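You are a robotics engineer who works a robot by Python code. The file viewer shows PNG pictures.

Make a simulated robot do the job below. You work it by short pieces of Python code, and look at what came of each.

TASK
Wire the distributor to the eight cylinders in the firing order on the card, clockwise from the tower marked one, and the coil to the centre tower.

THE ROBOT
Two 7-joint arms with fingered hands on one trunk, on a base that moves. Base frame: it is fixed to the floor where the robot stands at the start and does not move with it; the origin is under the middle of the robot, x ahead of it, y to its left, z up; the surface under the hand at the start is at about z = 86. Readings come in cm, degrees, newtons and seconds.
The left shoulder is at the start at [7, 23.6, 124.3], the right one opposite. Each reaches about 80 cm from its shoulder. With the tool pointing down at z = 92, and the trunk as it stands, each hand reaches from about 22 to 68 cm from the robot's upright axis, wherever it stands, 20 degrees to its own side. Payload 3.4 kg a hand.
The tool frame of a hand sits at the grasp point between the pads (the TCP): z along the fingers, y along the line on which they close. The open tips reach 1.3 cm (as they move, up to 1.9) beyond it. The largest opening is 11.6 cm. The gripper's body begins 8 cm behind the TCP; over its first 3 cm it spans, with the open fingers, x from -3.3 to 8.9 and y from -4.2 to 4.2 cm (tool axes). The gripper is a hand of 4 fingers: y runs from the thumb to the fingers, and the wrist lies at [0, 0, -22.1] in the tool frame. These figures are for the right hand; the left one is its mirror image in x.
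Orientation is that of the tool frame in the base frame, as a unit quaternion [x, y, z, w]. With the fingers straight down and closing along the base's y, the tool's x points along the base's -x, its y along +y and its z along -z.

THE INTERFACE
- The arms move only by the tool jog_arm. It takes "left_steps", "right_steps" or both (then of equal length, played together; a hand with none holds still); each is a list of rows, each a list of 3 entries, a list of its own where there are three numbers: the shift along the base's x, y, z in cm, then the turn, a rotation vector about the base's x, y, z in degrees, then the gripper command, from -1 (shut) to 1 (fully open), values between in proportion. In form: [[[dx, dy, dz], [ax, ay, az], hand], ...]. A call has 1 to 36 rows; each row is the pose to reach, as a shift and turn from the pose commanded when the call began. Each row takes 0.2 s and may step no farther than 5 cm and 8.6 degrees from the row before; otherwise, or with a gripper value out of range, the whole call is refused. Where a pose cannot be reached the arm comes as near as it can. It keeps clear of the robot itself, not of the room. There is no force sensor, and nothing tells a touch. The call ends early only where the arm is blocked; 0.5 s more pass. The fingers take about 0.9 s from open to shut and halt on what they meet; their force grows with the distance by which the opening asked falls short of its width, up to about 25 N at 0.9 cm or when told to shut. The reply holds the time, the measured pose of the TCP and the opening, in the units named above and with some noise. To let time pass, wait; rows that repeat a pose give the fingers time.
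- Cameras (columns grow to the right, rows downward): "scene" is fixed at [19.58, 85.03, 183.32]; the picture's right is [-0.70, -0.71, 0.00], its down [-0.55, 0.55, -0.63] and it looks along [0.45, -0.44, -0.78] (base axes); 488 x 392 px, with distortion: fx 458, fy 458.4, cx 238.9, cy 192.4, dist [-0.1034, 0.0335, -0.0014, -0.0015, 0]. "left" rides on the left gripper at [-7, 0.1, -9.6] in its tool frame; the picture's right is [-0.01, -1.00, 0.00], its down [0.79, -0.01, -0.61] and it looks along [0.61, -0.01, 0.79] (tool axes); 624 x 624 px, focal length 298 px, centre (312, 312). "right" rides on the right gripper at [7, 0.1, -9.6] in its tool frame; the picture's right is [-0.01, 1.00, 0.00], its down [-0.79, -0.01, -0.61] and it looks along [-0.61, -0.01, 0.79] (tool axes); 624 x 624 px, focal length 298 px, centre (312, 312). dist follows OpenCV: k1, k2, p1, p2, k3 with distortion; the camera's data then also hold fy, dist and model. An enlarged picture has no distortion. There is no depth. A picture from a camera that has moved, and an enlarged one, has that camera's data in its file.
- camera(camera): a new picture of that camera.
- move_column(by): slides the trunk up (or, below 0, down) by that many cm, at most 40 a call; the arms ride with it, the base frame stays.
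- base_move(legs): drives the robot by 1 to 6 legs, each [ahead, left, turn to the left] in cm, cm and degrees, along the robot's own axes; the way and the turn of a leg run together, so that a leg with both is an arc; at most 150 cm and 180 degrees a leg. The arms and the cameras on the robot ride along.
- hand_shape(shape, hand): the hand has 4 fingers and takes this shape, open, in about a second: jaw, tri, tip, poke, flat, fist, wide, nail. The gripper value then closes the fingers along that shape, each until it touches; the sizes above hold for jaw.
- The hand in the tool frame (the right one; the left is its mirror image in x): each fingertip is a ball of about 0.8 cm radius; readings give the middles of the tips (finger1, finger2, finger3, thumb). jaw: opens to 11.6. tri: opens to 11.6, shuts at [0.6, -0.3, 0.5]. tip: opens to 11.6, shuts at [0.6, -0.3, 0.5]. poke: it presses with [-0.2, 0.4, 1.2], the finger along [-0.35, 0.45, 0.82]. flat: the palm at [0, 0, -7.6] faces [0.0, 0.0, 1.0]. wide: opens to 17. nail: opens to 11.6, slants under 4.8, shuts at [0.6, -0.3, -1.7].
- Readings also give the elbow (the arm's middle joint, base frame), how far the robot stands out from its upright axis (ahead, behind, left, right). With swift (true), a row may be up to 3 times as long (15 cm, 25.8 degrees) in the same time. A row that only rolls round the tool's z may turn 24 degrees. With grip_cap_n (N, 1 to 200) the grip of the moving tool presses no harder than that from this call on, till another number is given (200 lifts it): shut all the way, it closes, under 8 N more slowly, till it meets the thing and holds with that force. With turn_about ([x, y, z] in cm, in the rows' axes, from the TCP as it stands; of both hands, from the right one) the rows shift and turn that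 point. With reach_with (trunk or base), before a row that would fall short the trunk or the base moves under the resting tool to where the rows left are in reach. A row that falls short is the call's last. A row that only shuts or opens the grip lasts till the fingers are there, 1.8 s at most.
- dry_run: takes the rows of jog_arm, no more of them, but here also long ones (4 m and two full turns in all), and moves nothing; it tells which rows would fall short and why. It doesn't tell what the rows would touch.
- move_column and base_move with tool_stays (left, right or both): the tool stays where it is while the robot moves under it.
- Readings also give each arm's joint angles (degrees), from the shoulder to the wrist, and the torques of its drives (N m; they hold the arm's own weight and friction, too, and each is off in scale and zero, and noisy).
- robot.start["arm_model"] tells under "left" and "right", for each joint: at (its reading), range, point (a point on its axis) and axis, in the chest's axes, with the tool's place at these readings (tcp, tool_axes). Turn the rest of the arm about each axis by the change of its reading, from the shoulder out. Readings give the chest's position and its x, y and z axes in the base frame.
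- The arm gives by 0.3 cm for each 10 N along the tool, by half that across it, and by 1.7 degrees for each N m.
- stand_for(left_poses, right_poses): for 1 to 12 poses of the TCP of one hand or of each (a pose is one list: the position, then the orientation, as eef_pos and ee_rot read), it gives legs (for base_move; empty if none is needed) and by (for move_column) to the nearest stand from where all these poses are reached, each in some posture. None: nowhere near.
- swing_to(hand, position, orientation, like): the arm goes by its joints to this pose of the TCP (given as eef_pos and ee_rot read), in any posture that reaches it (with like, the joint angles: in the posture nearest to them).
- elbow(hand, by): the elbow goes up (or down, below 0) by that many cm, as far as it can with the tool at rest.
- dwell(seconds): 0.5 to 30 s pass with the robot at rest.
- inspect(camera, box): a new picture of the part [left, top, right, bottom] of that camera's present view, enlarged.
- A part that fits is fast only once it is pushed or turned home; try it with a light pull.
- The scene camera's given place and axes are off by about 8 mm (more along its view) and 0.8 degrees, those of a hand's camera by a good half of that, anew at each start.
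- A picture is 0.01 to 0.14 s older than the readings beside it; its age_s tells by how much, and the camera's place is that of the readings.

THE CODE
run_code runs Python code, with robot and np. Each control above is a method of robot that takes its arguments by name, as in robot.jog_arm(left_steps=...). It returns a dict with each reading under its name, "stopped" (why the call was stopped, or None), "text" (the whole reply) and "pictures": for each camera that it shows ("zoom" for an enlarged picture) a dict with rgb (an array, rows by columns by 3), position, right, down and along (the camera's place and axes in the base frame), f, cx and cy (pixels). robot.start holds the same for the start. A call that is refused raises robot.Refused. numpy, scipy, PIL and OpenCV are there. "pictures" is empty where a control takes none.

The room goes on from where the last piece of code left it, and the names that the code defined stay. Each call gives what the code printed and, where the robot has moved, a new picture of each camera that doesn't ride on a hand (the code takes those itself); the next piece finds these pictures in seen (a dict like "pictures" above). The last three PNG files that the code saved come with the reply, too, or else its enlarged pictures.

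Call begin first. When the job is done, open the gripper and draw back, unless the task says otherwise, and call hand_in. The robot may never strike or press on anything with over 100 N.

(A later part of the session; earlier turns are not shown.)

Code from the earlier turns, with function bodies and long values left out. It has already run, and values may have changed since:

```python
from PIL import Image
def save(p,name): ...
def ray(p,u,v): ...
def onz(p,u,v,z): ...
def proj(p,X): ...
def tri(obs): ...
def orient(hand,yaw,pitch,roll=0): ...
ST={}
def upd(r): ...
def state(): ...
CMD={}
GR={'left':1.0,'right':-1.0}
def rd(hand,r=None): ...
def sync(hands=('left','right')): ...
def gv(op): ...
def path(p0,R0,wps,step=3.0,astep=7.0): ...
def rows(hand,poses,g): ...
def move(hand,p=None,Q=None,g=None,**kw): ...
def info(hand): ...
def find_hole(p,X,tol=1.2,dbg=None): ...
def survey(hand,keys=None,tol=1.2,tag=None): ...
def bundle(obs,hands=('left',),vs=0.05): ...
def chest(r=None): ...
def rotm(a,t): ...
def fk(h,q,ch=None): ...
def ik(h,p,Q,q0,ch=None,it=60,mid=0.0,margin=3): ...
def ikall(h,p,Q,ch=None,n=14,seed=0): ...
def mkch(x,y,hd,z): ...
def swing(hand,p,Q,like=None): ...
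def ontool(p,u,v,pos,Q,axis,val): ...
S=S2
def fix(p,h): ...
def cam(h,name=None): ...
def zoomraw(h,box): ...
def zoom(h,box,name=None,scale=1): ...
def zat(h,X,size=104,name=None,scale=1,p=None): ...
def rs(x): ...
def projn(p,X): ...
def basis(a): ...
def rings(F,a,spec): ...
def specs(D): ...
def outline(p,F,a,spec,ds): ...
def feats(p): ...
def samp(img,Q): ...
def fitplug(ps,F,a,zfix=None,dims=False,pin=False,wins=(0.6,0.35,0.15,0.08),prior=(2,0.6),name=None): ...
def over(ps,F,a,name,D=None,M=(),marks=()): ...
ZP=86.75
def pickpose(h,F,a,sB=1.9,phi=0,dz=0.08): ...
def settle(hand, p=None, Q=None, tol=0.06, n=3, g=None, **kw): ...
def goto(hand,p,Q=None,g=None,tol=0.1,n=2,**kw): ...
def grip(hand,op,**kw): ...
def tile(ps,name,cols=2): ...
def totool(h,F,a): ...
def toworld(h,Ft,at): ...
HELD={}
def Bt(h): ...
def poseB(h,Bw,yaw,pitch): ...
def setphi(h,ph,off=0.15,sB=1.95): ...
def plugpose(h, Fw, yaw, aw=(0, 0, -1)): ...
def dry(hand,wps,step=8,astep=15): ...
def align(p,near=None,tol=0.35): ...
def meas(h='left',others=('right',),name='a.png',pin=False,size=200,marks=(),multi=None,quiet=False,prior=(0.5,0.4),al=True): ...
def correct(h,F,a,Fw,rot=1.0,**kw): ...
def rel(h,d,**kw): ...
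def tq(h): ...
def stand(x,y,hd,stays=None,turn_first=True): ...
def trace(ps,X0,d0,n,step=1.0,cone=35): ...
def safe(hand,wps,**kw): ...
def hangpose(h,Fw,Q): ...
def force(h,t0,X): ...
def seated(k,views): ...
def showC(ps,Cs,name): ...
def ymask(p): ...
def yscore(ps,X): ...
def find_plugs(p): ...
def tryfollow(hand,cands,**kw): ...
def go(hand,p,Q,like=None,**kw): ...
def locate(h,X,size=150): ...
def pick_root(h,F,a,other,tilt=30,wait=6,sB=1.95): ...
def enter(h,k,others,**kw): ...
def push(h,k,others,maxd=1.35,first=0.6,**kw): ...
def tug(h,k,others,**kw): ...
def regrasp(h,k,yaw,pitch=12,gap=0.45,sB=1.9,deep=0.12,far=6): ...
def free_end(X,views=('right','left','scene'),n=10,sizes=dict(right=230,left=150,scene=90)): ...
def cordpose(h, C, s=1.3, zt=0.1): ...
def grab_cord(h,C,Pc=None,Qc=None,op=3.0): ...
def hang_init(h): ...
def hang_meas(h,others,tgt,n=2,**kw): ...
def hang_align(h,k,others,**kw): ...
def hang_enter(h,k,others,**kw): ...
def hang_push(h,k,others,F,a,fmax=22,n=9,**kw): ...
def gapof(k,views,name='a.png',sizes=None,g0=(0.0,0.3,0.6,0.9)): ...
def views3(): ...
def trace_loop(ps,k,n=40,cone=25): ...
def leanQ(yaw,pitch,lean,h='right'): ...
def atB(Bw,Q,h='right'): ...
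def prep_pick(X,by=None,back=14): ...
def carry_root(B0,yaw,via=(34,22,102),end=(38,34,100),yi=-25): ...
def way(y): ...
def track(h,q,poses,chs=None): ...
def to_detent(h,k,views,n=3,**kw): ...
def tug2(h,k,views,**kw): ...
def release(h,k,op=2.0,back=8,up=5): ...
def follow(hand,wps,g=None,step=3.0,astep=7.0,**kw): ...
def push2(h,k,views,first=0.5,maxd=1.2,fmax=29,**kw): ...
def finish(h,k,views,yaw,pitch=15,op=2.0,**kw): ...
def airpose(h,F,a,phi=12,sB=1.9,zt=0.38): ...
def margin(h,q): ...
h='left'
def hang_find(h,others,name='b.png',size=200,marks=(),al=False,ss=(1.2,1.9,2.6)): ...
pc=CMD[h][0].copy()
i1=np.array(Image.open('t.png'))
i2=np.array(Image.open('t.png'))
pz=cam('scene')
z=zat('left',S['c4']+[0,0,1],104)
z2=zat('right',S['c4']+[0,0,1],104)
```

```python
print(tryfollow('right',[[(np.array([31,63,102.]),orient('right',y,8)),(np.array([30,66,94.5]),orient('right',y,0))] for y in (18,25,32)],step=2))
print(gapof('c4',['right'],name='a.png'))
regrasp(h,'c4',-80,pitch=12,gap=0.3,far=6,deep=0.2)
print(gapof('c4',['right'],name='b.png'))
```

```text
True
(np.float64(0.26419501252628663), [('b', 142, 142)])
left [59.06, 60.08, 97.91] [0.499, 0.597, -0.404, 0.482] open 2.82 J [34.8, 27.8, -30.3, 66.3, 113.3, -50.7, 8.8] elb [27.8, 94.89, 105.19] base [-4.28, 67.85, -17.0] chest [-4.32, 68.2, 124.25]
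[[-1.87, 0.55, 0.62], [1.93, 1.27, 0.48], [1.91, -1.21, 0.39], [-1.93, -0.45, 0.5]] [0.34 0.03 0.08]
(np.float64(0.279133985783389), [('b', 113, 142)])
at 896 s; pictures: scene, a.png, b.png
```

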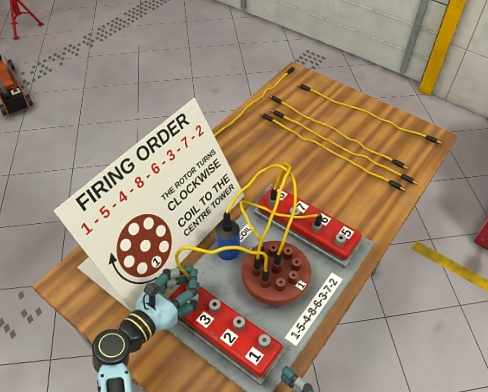

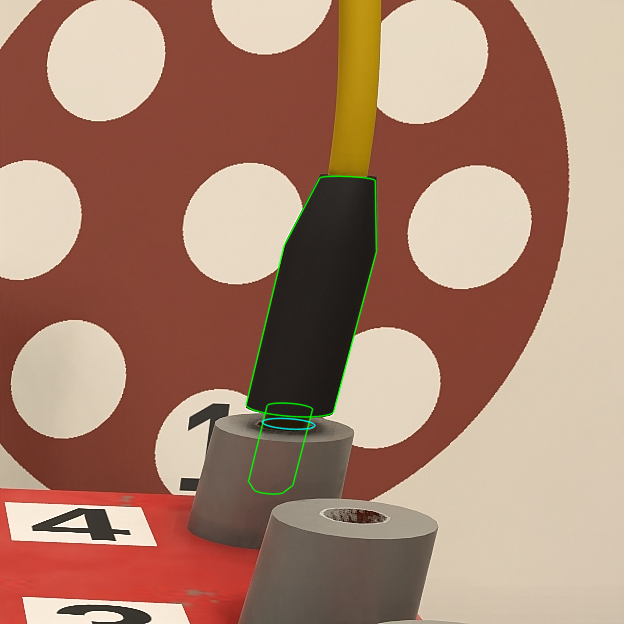

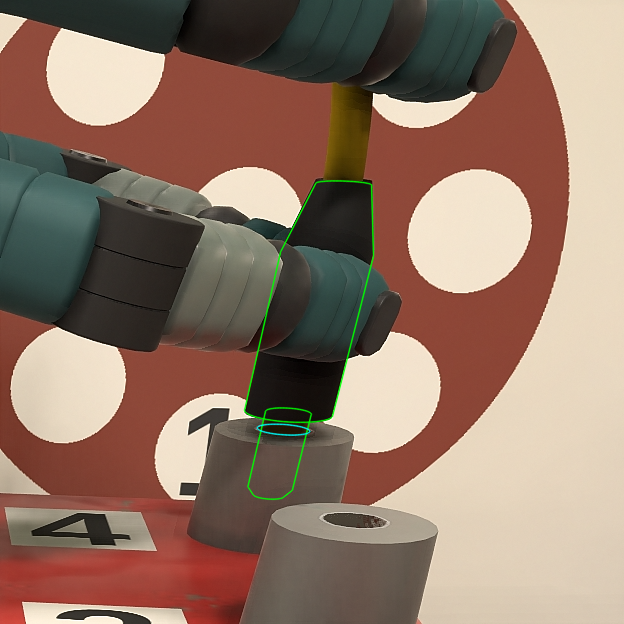

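```python
ST['g0']=0.3
print(push2(h,'c4',['right'],fmax=34,maxd=1.5)); i1=np.array(Image.open('a.png'))
print(tug2(h,'c4',['right'])); tile([i1,np.array(Image.open('a.png'))],'a.png')
```

```text
gap 0.27 [('b', 109, 141)] force [-0.8   0.47 -9.32] defl [-0.1  -0.01 -0.39] down 0.09
gap 0.14 [('b', 90, 141)] force [  0.2    0.13 -11.57] defl [ 0.01 -0.16 -0.54] down 0.24
gap 0.02 [('b', 89, 141)] force [ -0.42  -0.37 -14.04] defl [-0.11 -0.06 -0.71] down 0.37
True
tug: gap 0.03 force [ 2.58 -0.11  7.78]
True
at 901 s; pictures: scene, a.png
```

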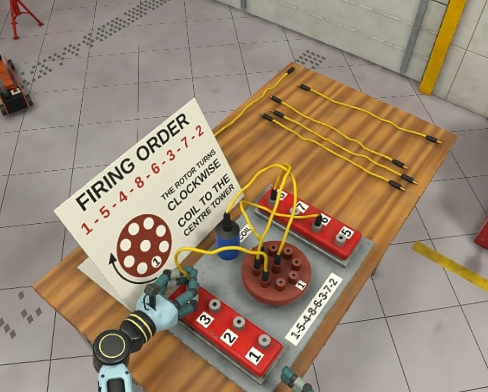

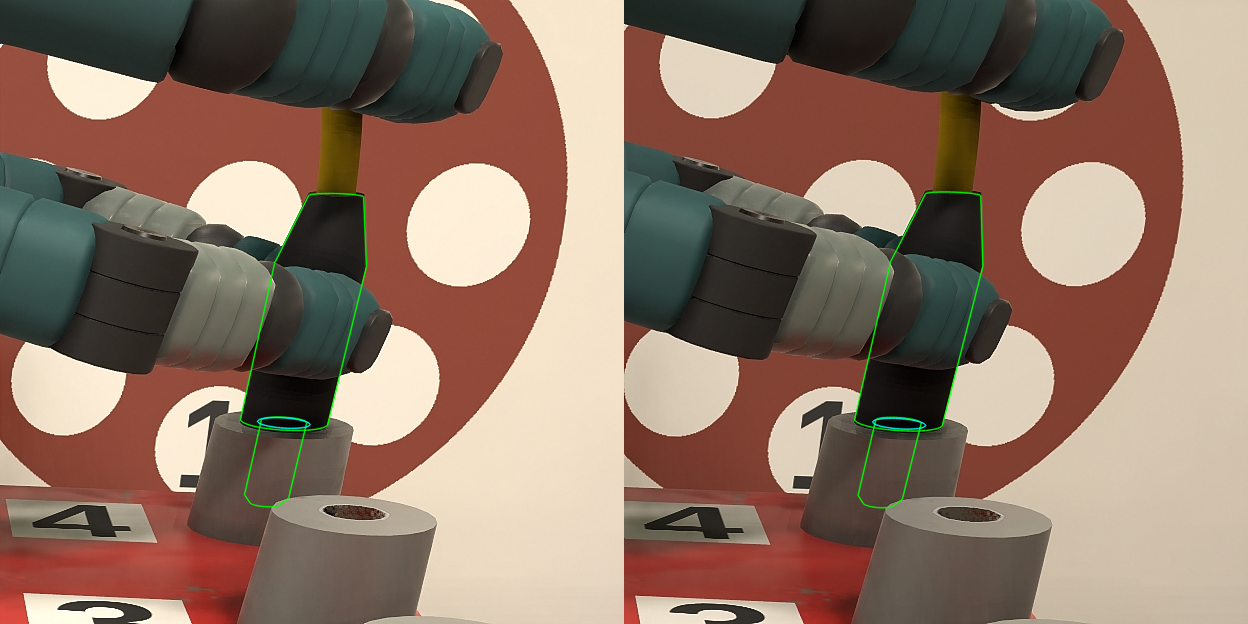

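```python
rel(h,[0,0,-0.8],step=0.2); print(force(h,ST['t0'],S['c4']),gapof('c4',['right'],name=None)); rel(h,[0,0,0.7],step=0.3)
grip(h,3.5); p,Q=CMD[h]
safe(h,[(p-Q.apply([0,0,4.5]),Q)],step=1); upd(robot.dwell(seconds=1))
print(gapof('c4',['right'],name='t.png'))
tile([np.array(Image.open('t.png')),cam('left'),zat('scene',[57,55,102],170)],'a.png')
```

```text
[ -1.5   -0.1  -11.66] (np.float64(-0.006341216153401774), [('b', 89, 141)])
(np.float64(0.003798297917072091), [('b', 141, 141)])
at 907 s; pictures: scene, t.png, a.png
```

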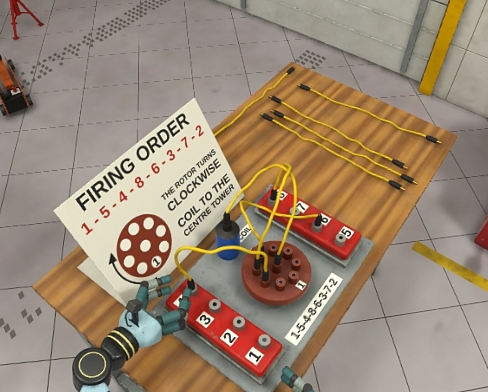

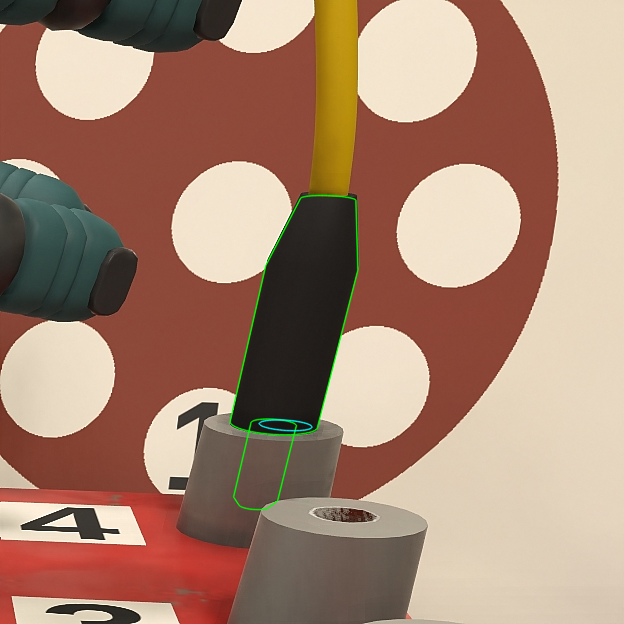

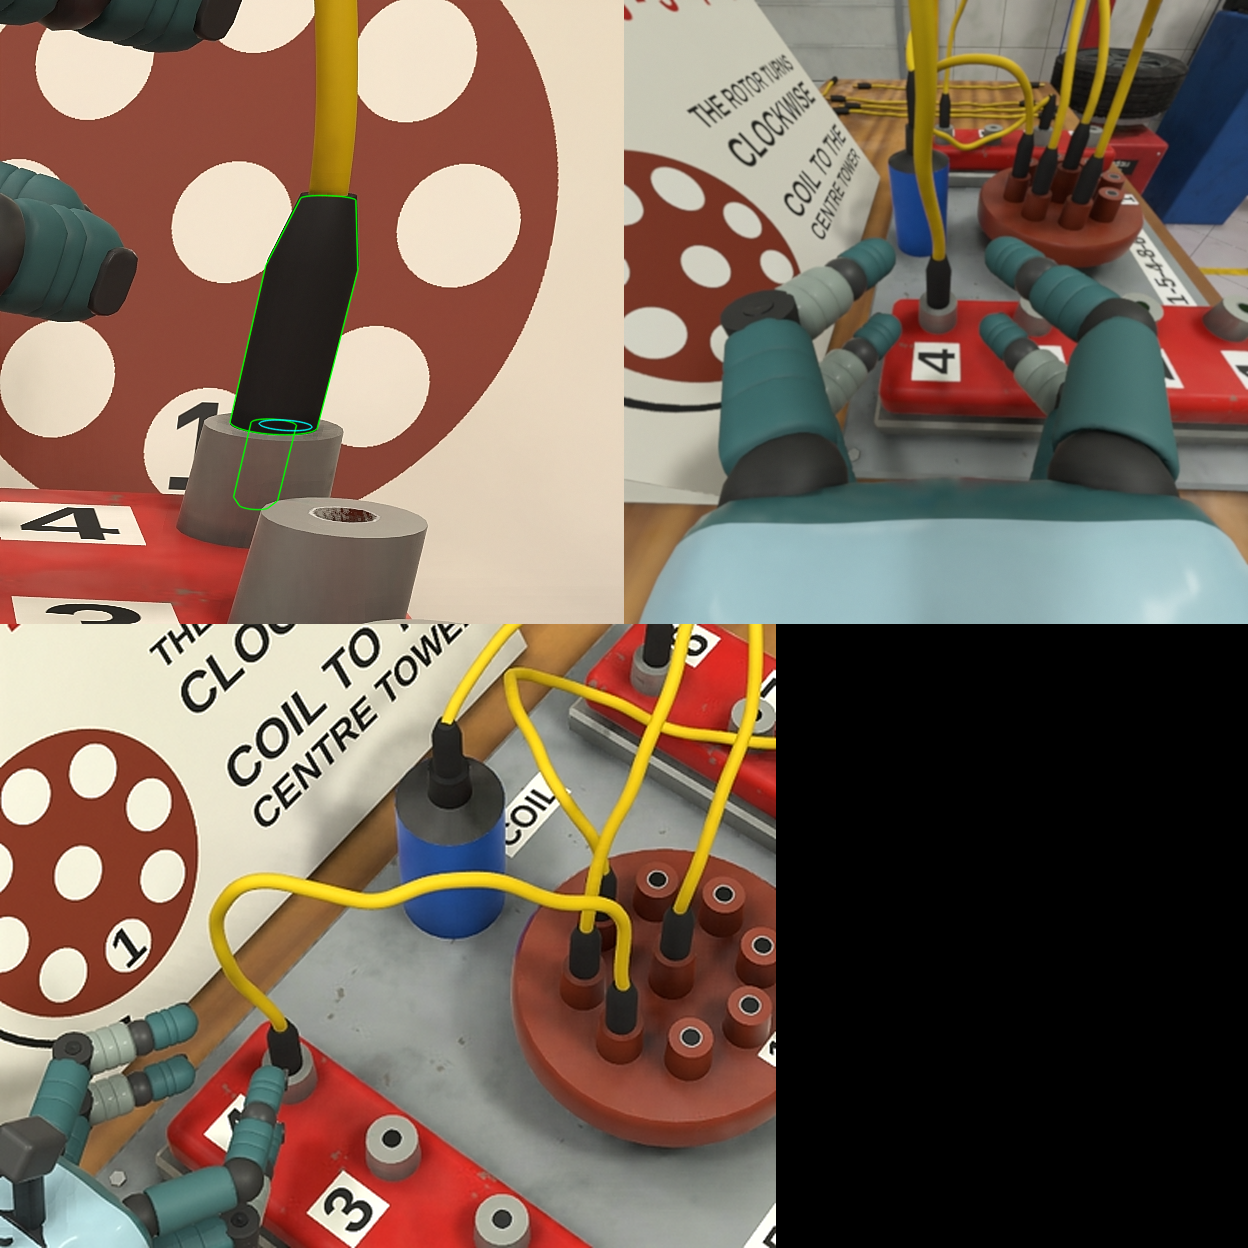

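```python
safe('left',[(np.array([55,76,102.]),orient('left',-80,12)),(np.array([44,80,108.]),orient('left',-60,15))],step=2)
safe('right',[(np.array([31,63,104.]),orient('right',18,8))],step=2); grip('right',2.4)
b=ST['r']['robot x, y, heading']; stand(-24,b[1],0,turn_first=False); stand(-24,10,0)
h='right'
X=np.array([47,-2,87.3]); Qd=orient(h,8,90)
for base in [(-8,10,0),(-4,14,0),(-12,10,0),(0,10,0)]:
    for mg,q,el in ikall(h,X,Qd,mkch(*base,124.2),n=20): print(base,round(mg),q.round(0),el.round(0))
info('left'); info('right')
```

```text
base [-24.49, 67.95, -0.1] L [18.82, 93.83, 107.87] R [11.59, 73.25, 103.94]
base [-23.22, 10.6, 0.1] L [19.4, 36.71, 107.78] R [12.09, 16.16, 103.89]
(-8, 10, 0) 40 [ 76.  21. -96.  65. -97.  75. -53.] [ 24. -21. 118.]
(-8, 10, 0) 30 [ 64.  20. -75.  65.  66. -85. 124.] [ 23. -20. 113.]
(-8, 10, 0) 16 [ 46.   9. -39.  65.  33. -99. 112.] [ 20. -16. 107.]
(-4, 14, 0) 40 [  75.   34.  -95.   82. -101.   75.  -48.] [ 26. -23. 118.]
(-4, 14, 0) 30 [ 61.  33. -76.  82.  67. -85. 129.] [ 25. -22. 113.]
(-4, 14, 0) 10 [  36.   16.  -34.   82.   32. -105.  112.] [ 20. -16. 104.]
(-12, 10, 0) 34 [ 76.  11. -94.  44. -96.  76. -64.] [ 21. -16. 117.]
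(-12, 10, 0) 31 [ 66.  10. -70.  44.  63. -84. 114.] [ 20. -16. 114.]
(-12, 10, 0) 21 [ 54.  -1. -30.  44.  23. -94. 103.] [ 18. -12. 110.]
(0, 10, 0) 40 [  75.   33.  -97.   91. -103.   75.  -37.] [ 30. -26. 118.]
(0, 10, 0) 27 [ 58.  32. -74.  91.  63. -88. 138.] [ 28. -26. 112.]
(0, 10, 0) 8 [  33.   17.  -39.   91.   34. -107.  122.] [ 23. -20. 103.]
(0, 10, 0) 3 [ 19. -20.  -3.  91. 161. 111. -96.] [ 18.  -4. 101.]
left [19.4, 36.71, 107.78] [0.287, 0.74, -0.222, 0.566] open 3.43 J [-50.5, 55.0, 38.5, 133.4, 116.5, -30.8, 33.5] elb [-26.21, 58.01, 113.58] base [-23.22, 10.6, 0.1] chest [-23.14, 10.91, 124.46]
right [12.09, 16.16, 103.89] [0.722, 0.228, 0.623, -0.196] open 2.49 J [-23.2, 16.9, -49.3, 138.8, -33.2, -32.3, 114.0] elb [-24.83, -18.95, 99.12] base [-23.22, 10.6, 0.1] chest [-23.14, 10.91, 124.46]
at 920 s; pictures: scene
```

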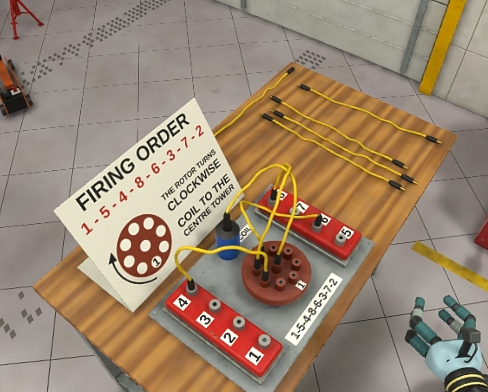

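```python
def edge_x(y): return 28.5+(69-y)*0.148
UE=np.array([-0.989,-0.146,0])
go('left',[18,28,106],orient('left',-85,18)); grip('left',11.6)
safe('right',[(np.array([24,4,102.]),orient('right',15,30)),(np.array([30,-2,100.]),orient('right',8,80))],step=2.5); info('right')
stand(-8,10,0)
F1,a1,p=locate('right',np.array([45.16,-2.3,ZP]),200); over([p],F1,a1,'b.png'); info('right')
tile([cam('right'),cam('left')],'a.png')
```

```text
right [30.1, -2.22, 100.11] [0.994, 0.071, 0.087, -0.006] open 2.49 J [44.0, 13.7, -30.8, 94.7, 31.7, -115.7, 117.9] elb [4.55, -17.88, 106.65] base [-23.22, 10.6, 0.1] chest [-22.93, 10.68, 124.37]
base [-8.01, 10.06, 0.4] L [33.12, 27.27, 106.45] R [45.05, -2.68, 100.06]
plug [45.08 -2.33 86.75] head -172.7 1.0
right [45.05, -2.68, 100.06] [0.994, 0.07, 0.088, -0.006] open 2.49 J [44.0, 13.8, -30.8, 94.7, 31.7, -115.5, 117.9] elb [19.23, -18.27, 106.53] base [-8.01, 10.06, 0.4] chest [-7.95, 10.21, 124.41]
at 929 s; pictures: scene, b.png, a.png
```

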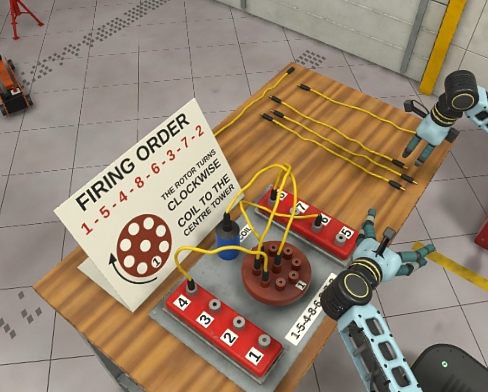

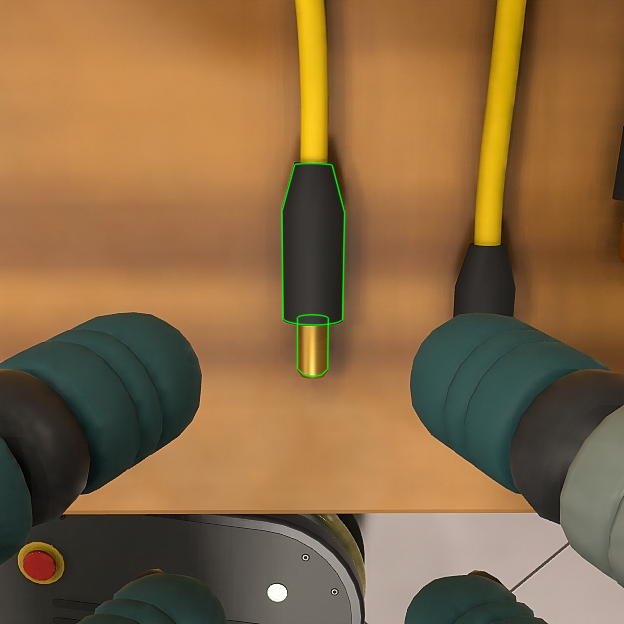

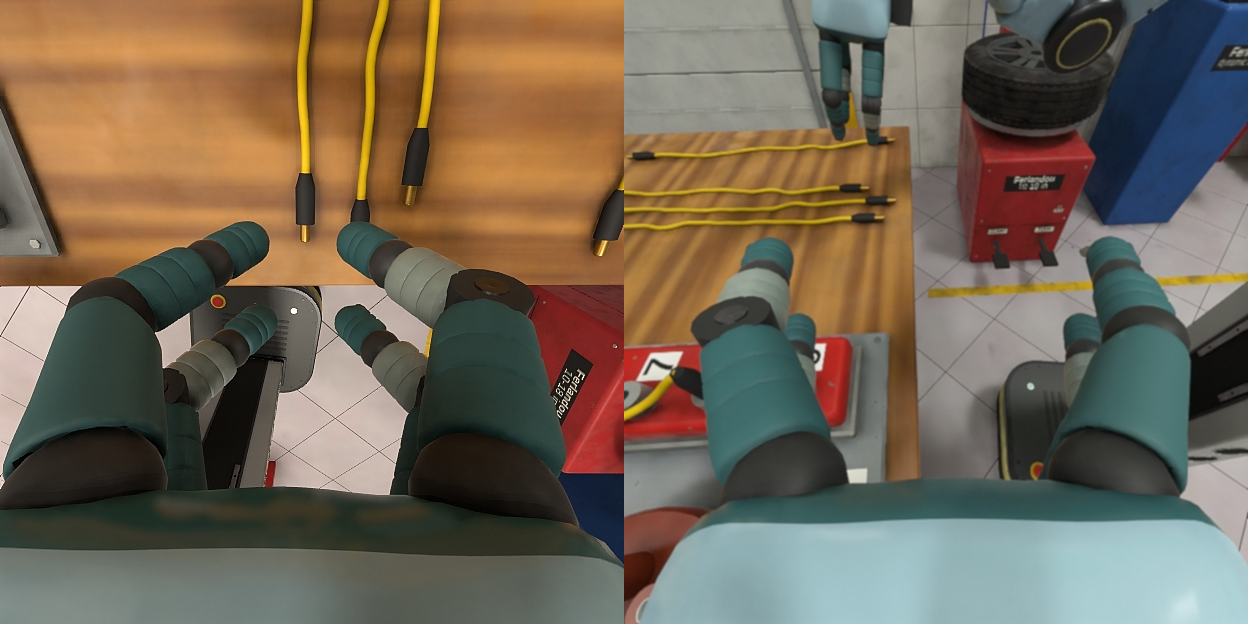

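```python
def drag(h,F,a,over_=10.5,armpart=8,side=0.0):
    P,Q=pickpose(h,F,a,sB=1.85,dz=0.0); yaw=np.degrees(np.arctan2(-a[1],-a[0]))
    safe(h,[(P+[0,0,5],orient(h,yaw,85)),(P+[0,0,3.5],Q)],g=gv(2.3),step=2)
    z=zat(h,F-1.5*a,170); F,a,q=fitplug([z],F,a,zfix=ZP); print('refit',F,a,q)
    P,Q=pickpose(h,F,a,sB=1.85,dz=0.0)
    D=(F[0]-edge_x(F[1]))*0.989+over_; sv=side*np.array([-0.146,0.989,0])
    d=dry(h,[(P,Q),(P+UE*armpart+sv,Q)])
    if 'every' not in d: raise RuntimeError(d)
    goto(h,P+[0,0,1.0],Q,tol=0.07,step=1.5); CMD[h]=(rd(h)[0],Q); t0=tq(h)
    move(h,P-[0,0,0.05],Q,step=0.4); print('at',rd(h)[0]-P,force(h,t0,P))
    grip(h,0,grip_cap_n=200); print(ST['r'][h+'_fingertips'])
    safe(h,[(P+[0,0,0.35],Q),(P+[0,0,0.35]+UE*armpart+sv,Q)],step=1.5); print(ST['r'][h+'_fingertips'])
    b=ST['r']['robot x, y, heading']; r=D-armpart
    if r>0.6: stand(b[0]+UE[0]*r,b[1]+UE[1]*r,b[2])
    print(ST['r'][h+'_fingertips'],'dragged',(rd(h)[0]-P)@UE,'of',D)
    return F+UE*((rd(h)[0]-P)@UE)+sv,yaw
h='right'
upd(robot.elbow(hand='right',by=7)); sync(); info(h)
Fo,yaw=drag(h,F1,a1,side=2)
tile([zat(h,Fo+[2,0,-1],300),zat('left',Fo+[2,0,-1],170)],'a.png'); print(Fo)
```

```text
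right [45.2, -2.75, 100.15] [0.994, 0.07, 0.088, -0.006] open 2.49 J [59.5, 29.5, -54.6, 94.7, 56.4, -101.9, 132.6] elb [21.43, -24.83, 113.25] base [-8.01, 10.06, 0.4] chest [-7.82, 10.16, 124.44]
refit [44.86 -2.17 86.75] [-0.99 -0.13  0.  ] [('b', 112, 122)]
at [ 0.06 -0.02  0.18] [ 0.34  0.53 -4.41]
[[1.93, 0.96, 0.54], [-1.83, 1.17, 0.54], [-1.88, -1.24, 0.41], [1.97, -0.95, 0.56]]
[[1.93, 0.96, 0.54], [-1.83, 1.17, 0.54], [-1.88, -1.24, 0.41], [1.97, -0.95, 0.56]]
base [-16.3, 8.62, 0.2] L [25.09, 26.06, 106.25] R [32.31, -1.93, 87.71]
[[1.93, 0.96, 0.54], [-1.83, 1.17, 0.54], [-1.88, -1.24, 0.41], [1.97, -0.95, 0.56]] dragged 16.1263258248146 of 16.263918314984334
[28.62 -2.54 86.75]
at 940 s; pictures: scene, a.png
```

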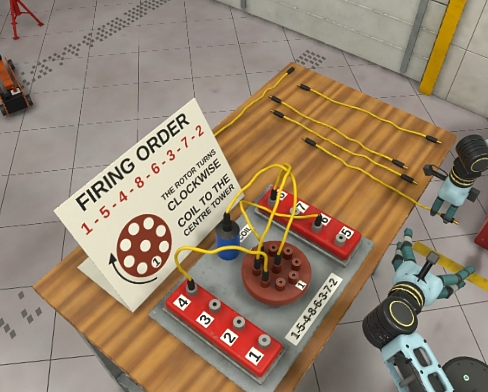

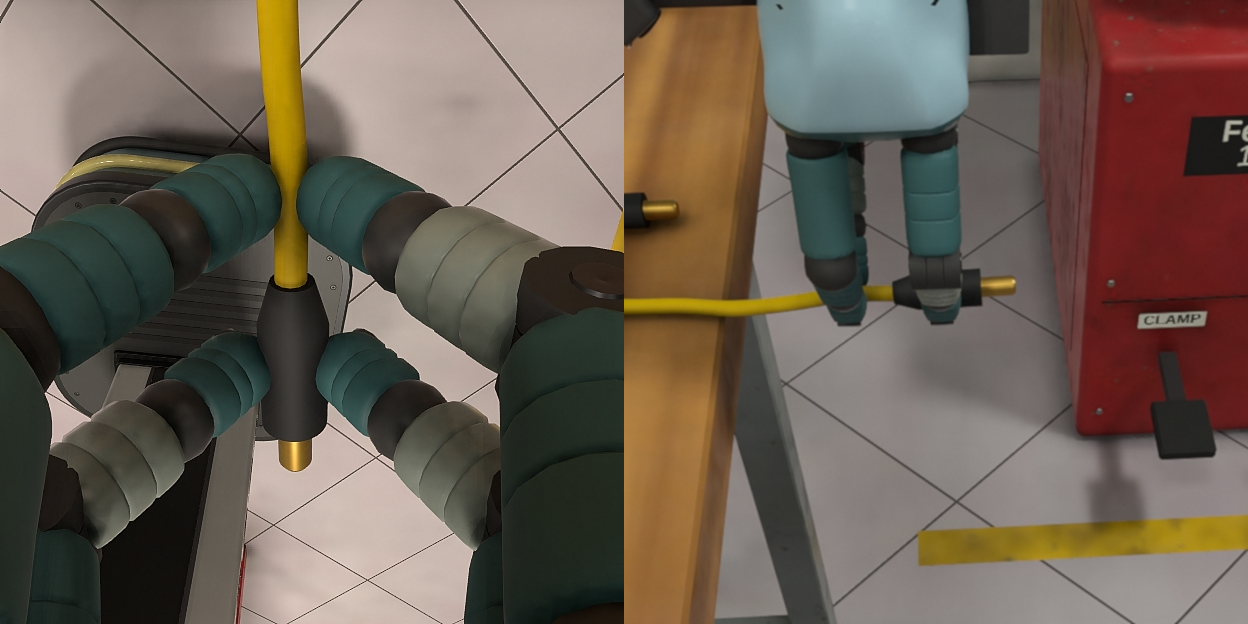

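```python
def fit_over(h,other,Fo,yaw,size=(280,130)):
    u=np.array([-np.cos(np.radians(yaw)),-np.sin(np.radians(yaw)),0]); X=Fo-3*u-[0,0,4]
    ps=[zat(h,X,size[0]),zat(other,X,size[1])]; best=None
    # trace the cord from the table edge outwards, then fit the plug at its end
    E=np.array([edge_x(Fo[1]+1.5),Fo[1]+1.5,86.4]); g=np.array([[x,y,z] for x in (0,) for y in np.arange(-3,3,0.1) for z in np.arange(-0.6,1.2,0.1)])
    for dr in (25,35,45,55):
        for L in (9.5,10.3,11):
            a=u*np.cos(np.radians(dr))-np.array([0,0,np.sin(np.radians(dr))]); m=u*np.cos(np.radians(dr*0.9))-np.array([0,0,np.sin(np.radians(dr*0.9))])
            F=Fo-10.5*u+L*m-[0,0,0.3]
            F,a,q=fitplug(ps,F,a,wins=(0.9,0.5,0.25,0.1),prior=(2,0.3)); s=sum(x[1] for x in q)
            if best is None or s>best[0]: best=(s,F,a,q)
    s,F,a,q=best; print('plug',F,a,q)
    C=trace(ps,F-3.5*a,-a,8,cone=20); over(ps,F,a,'t.png'); i1=np.array(Image.open('t.png')); showC(ps,[C],'t.png')
    Image.fromarray(np.vstack([i1,np.array(Image.open('t.png'))])).save('a.png')
    return F,a,C,ps
rel(h,[0,0,-1.0],step=0.4); grip(h,3.0); upd(robot.dwell(seconds=1))
safe(h,[(Fo+[3.5,0.4,1.5],orient(h,yaw,65)),(Fo+[2.5,0.3,1.0],orient(h,yaw,50))],step=1,astep=5); info(h)
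F1,a1,C,ps=fit_over(h,'left',Fo,yaw); print(C.round(2))
```

```text
right [31.18, -2.39, 87.76] [0.938, 0.058, 0.341, -0.024] open 3.14 J [31.3, 43.4, -67.0, 119.3, 9.3, -71.4, 156.0] elb [3.09, -31.52, 106.42] base [-16.3, 8.62, 0.2] chest [-16.04, 9.0, 124.5]
plug [30.37 -1.66 80.38] [-0.8  -0.04 -0.6 ] [('b', 109, 121), ('b', 115, 121)]
[[33.16 -1.52 82.49]
 [33.95 -1.48 83.09]
 [34.75 -1.42 83.7 ]
 [35.51 -1.37 84.35]
 [36.28 -1.32 84.98]
 [37.09 -1.25 85.57]
 [37.95 -1.17 86.07]
 [38.86 -1.04 86.46]
 [39.79 -0.84 86.77]]
at 946 s; pictures: scene, t.png, a.png
```

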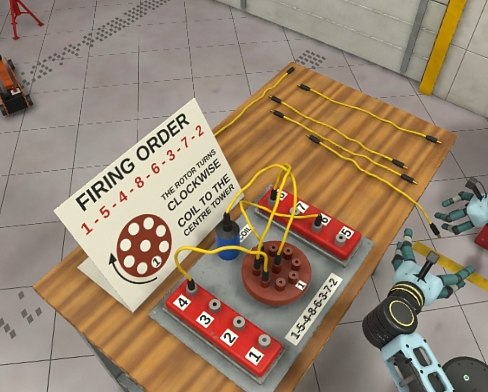

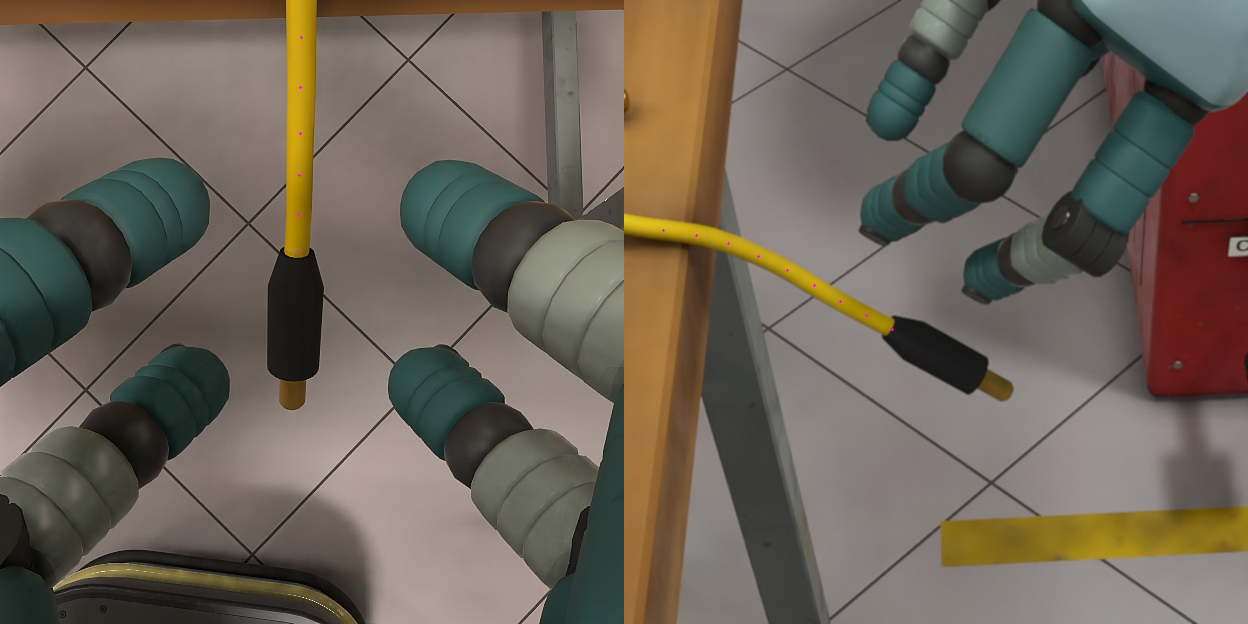

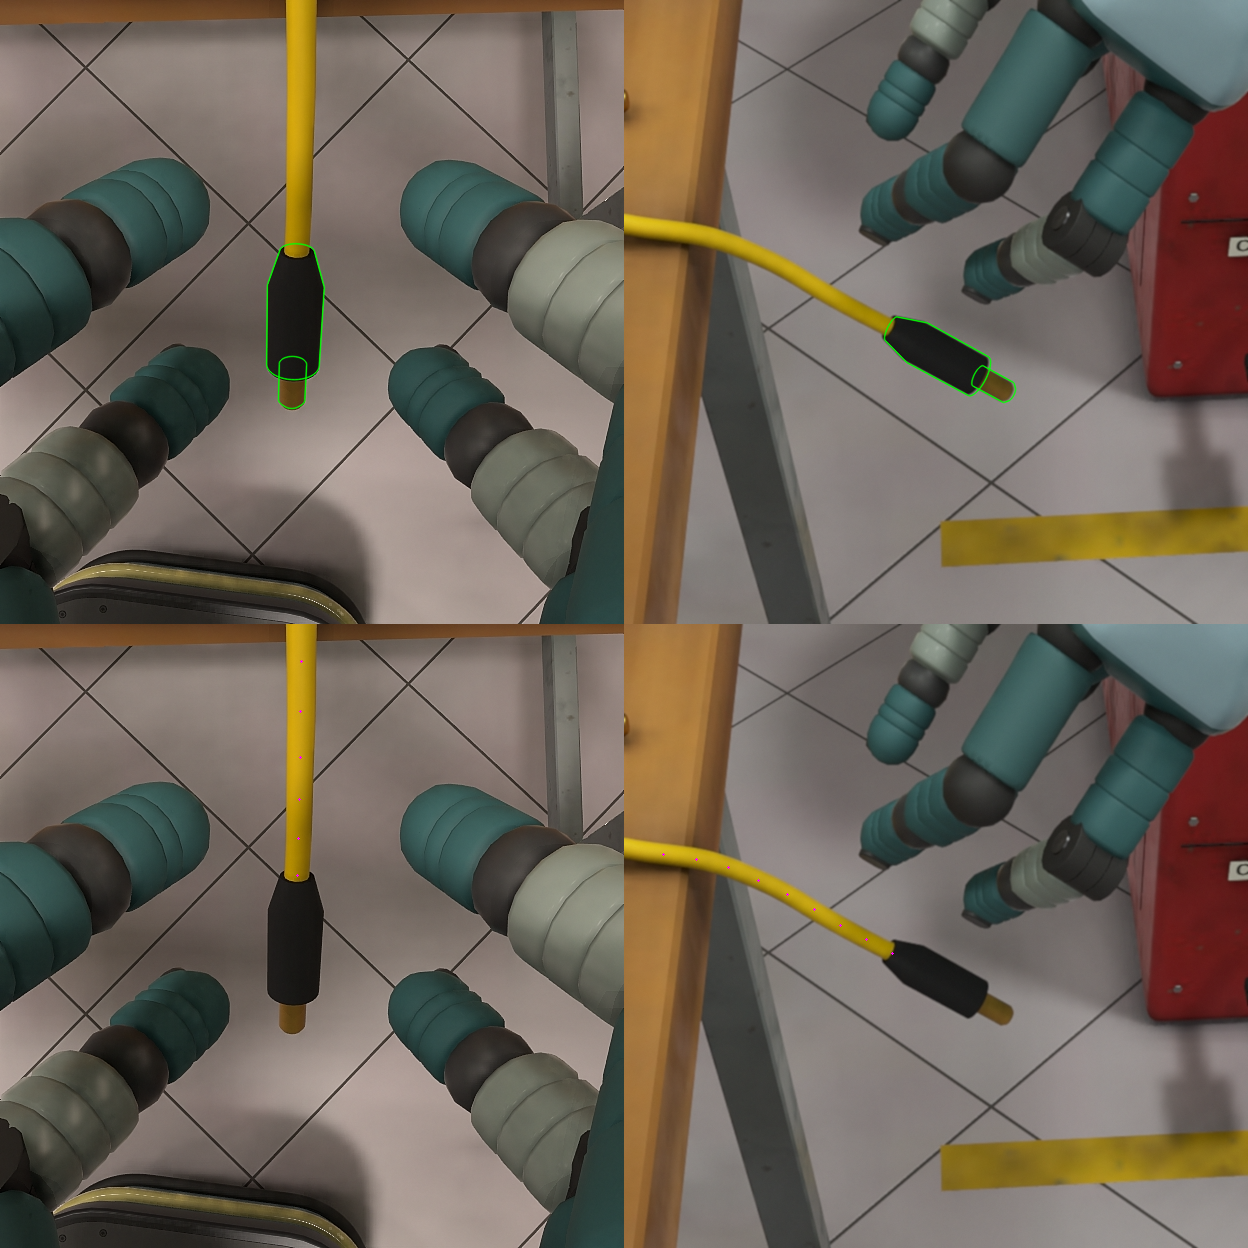

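```python
def grab_over(h,other,F1,a1,C,s=1.1,zt=0.13):
    Pc,Qc=cordpose(h,C,s=s,zt=zt); pre=Pc-Qc.apply([0,0,3])
    safe(h,[(pre,Qc)],step=1.5,astep=5); CMD[h]=(rd(h)[0],Qc)
    safe(h,[(Pc-Qc.apply([0,0,0.4]),Qc)],step=0.8); CMD[h]=(rd(h)[0],Qc); goto(h,Pc,Qc,tol=0.08,step=0.3); print('err in tool',Qc.inv().apply(rd(h)[0]-Pc))
    HELD[h]=totool(h,F1,a1)
    grip(h,0,grip_cap_n=200); print(ST['r'][h+'_fingertips'])
    rel(h,[0,0,3],step=1); print(ST['r'][h+'_fingertips'])
    meas(h,[other],al=False,name='a.png',size=260)
grab_over(h,'left',F1,a1,C); info(h)
```

```text
cord yaw 4 pitch 52
err in tool [ 0.01  0.06 -0.12]
[[1.87, 1.15, 0.62], [-1.94, 0.61, 0.6], [-1.91, -1.46, 0.59], [1.87, -0.89, 0.63]]
[[1.82, 1.03, 0.6], [-1.94, 0.61, 0.6], [-1.89, -1.19, 0.49], [1.87, -0.89, 0.63]]
F [30.59 -1.16 83.11] a [-0.78 -0.02 -0.62] tool [-6.44 -0.59  0.4 ] phi 0.2 side -2.5 [('b', 93, 111), ('b', 81, 122)] [None, None]
right [35.43, -1.34, 87.41] [0.944, 0.038, 0.327, -0.009] open 0.0 J [35.8, 35.7, -65.3, 108.9, 13.1, -73.3, 152.9] elb [5.79, -28.85, 105.84] base [-16.3, 8.62, 0.2] chest [-16.05, 8.94, 124.36]
at 954 s; pictures: scene, a.png
```

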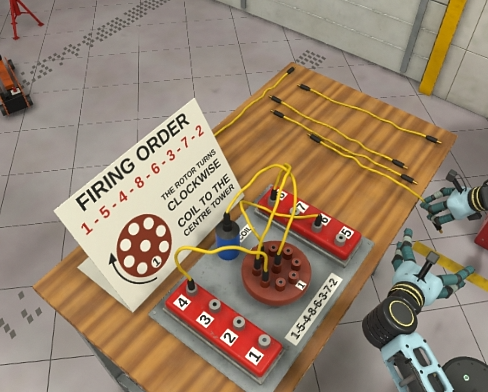

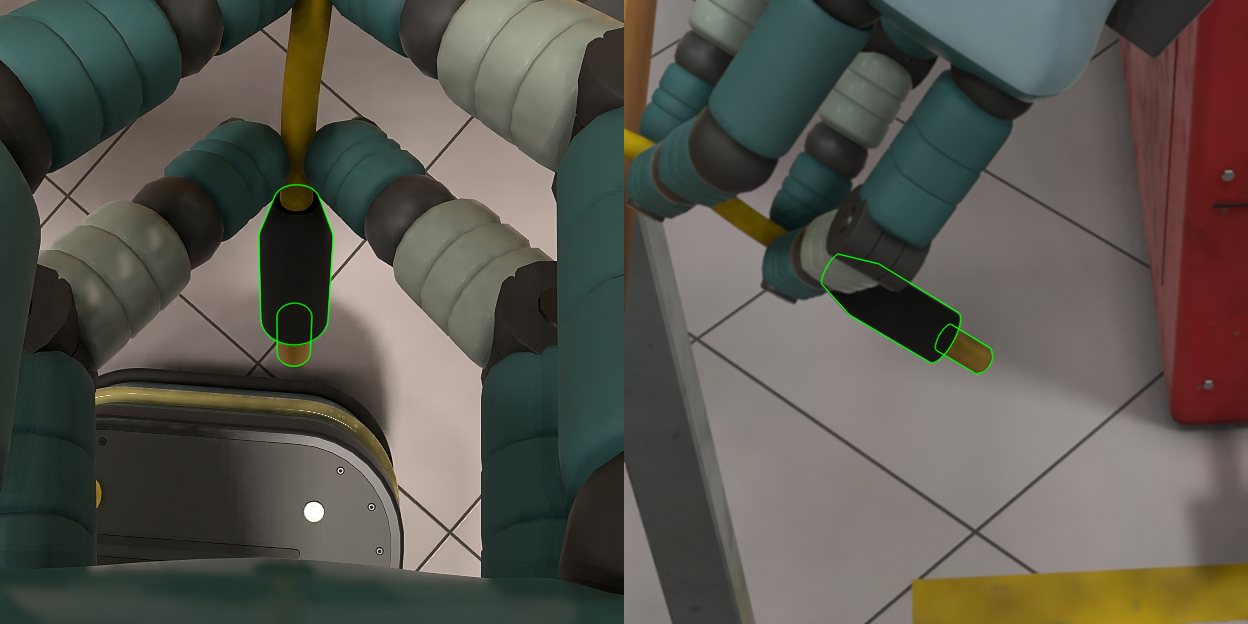

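```python
safe(h,[(np.array([35,0,97.]),orient(h,8,35))],step=1.5,astep=4)
go('left',[32,46,106],orient('left',-20,10))
safe(h,[(np.array([35,8,105.]),orient(h,25,12)),(np.array([38,20,106.5]),orient(h,45,2))],step=1.5,astep=4); info(h)
stand(-6,13,8,stays='both'); info(h); info('left')
pr,pl,psc=cam('right'),cam('left'),zat('scene',[56,32,100],200)
Ls=[trace_loop([pr,pl,psc],k_,n=26,cone=25) for k_ in ('TC','T4')]
for L in Ls: print(L[::3].round(1).tolist())
showC([pr,pl,psc],Ls,'a.png')
```

```text
right [37.78, 20.09, 106.6] [0.667, 0.273, 0.642, -0.262] open 0.0 J [35.3, 21.0, -61.7, 104.0, -15.7, -24.3, 145.3] elb [7.21, -22.11, 103.56] base [-16.3, 8.62, 0.2] chest [-16.06, 9.14, 124.29]
base [-6.16, 13.11, 8.0] L [31.63, 46.04, 105.98] R [37.45, 19.95, 106.57]
right [37.45, 19.95, 106.57] [0.664, 0.275, 0.643, -0.264] open 0.0 J [9.7, 39.9, -52.4, 133.9, -31.0, -32.2, 150.2] elb [11.96, -24.11, 102.5] base [-6.16, 13.11, 8.0] chest [-6.15, 13.26, 124.34]
left [31.63, 46.04, 105.98] [0.134, 0.754, -0.112, 0.633] open 11.59 J [-63.1, 51.3, 36.0, 139.7, 119.3, -7.7, 24.2] elb [-18.74, 57.82, 114.94] base [-6.16, 13.11, 8.0] chest [-6.15, 13.26, 124.34]
[[49.9, 43.3, 99.2], [49.6, 42.6, 102.1], [50.0, 41.2, 104.7], [50.8, 39.1, 106.6], [51.9, 37.1, 108.5], [53.5, 35.4, 110.4], [55.8, 33.6, 110.6], [58.5, 32.4, 110.3], [61.3, 32.4, 109.4]]
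[[52.5, 46.9, 98.4], [52.4, 46.6, 101.3], [53.0, 45.3, 103.9], [53.6, 43.0, 105.7], [53.8, 40.5, 107.2], [53.6, 38.1, 108.9], [53.6, 35.5, 110.4], [55.8, 33.6, 110.6], [58.5, 32.4, 110.3]]
at 966 s; pictures: scene, a.png
```

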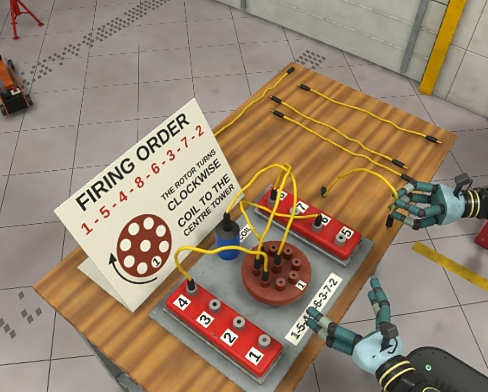

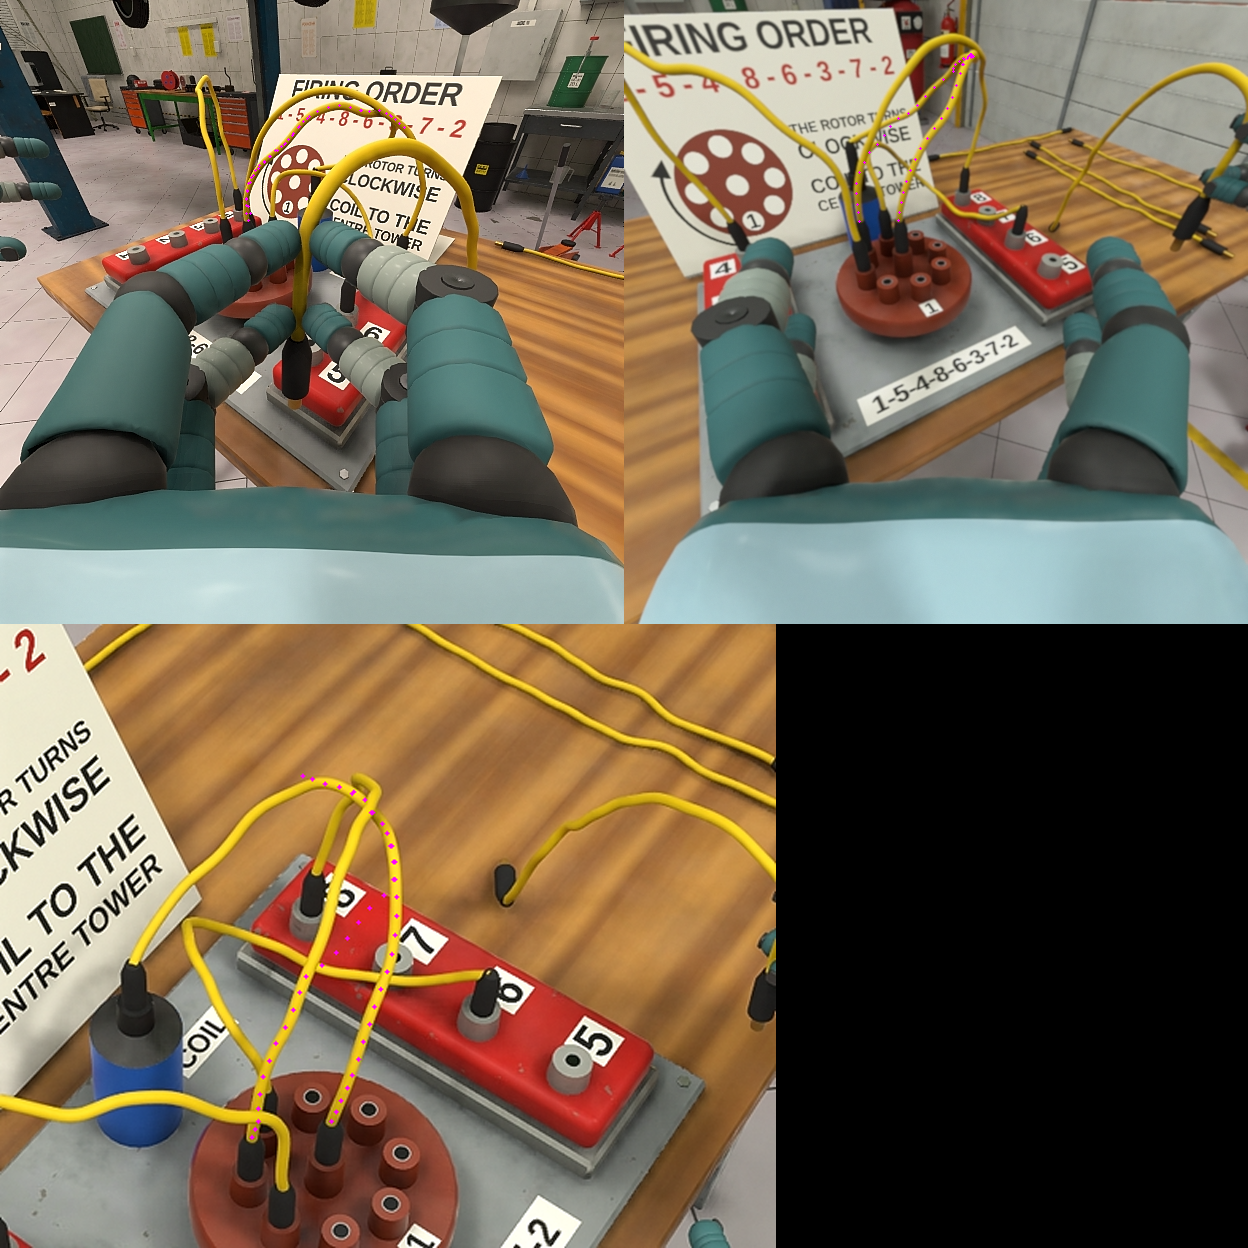

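```python
k='T6'; tgt=S[k]; yi=48
print(tryfollow('left',[[(np.array([x,43,100.]),orient('left',-14,3))] for x in (33,35,37)],step=2))
safe(h,[plugpose(h,[44.5,28.5,99.5],yi),plugpose(h,[50,33.5,98],yi)],step=1.0,astep=4)
meas(h,['left'],al=False,name='b.png',size=260)
tile([cam('right'),cam('left'),zat('scene',[54,34,102],150)],'a.png')
```

```text
True
F [50.2  33.97 97.79] a [-0.05  0.01 -1.  ] tool [-6.52 -0.74  0.74] phi -1.3 side -4.9 [('b', 93, 112), ('b', 90, 133)] [None, None]
at 972 s; pictures: scene, b.png, a.png
```

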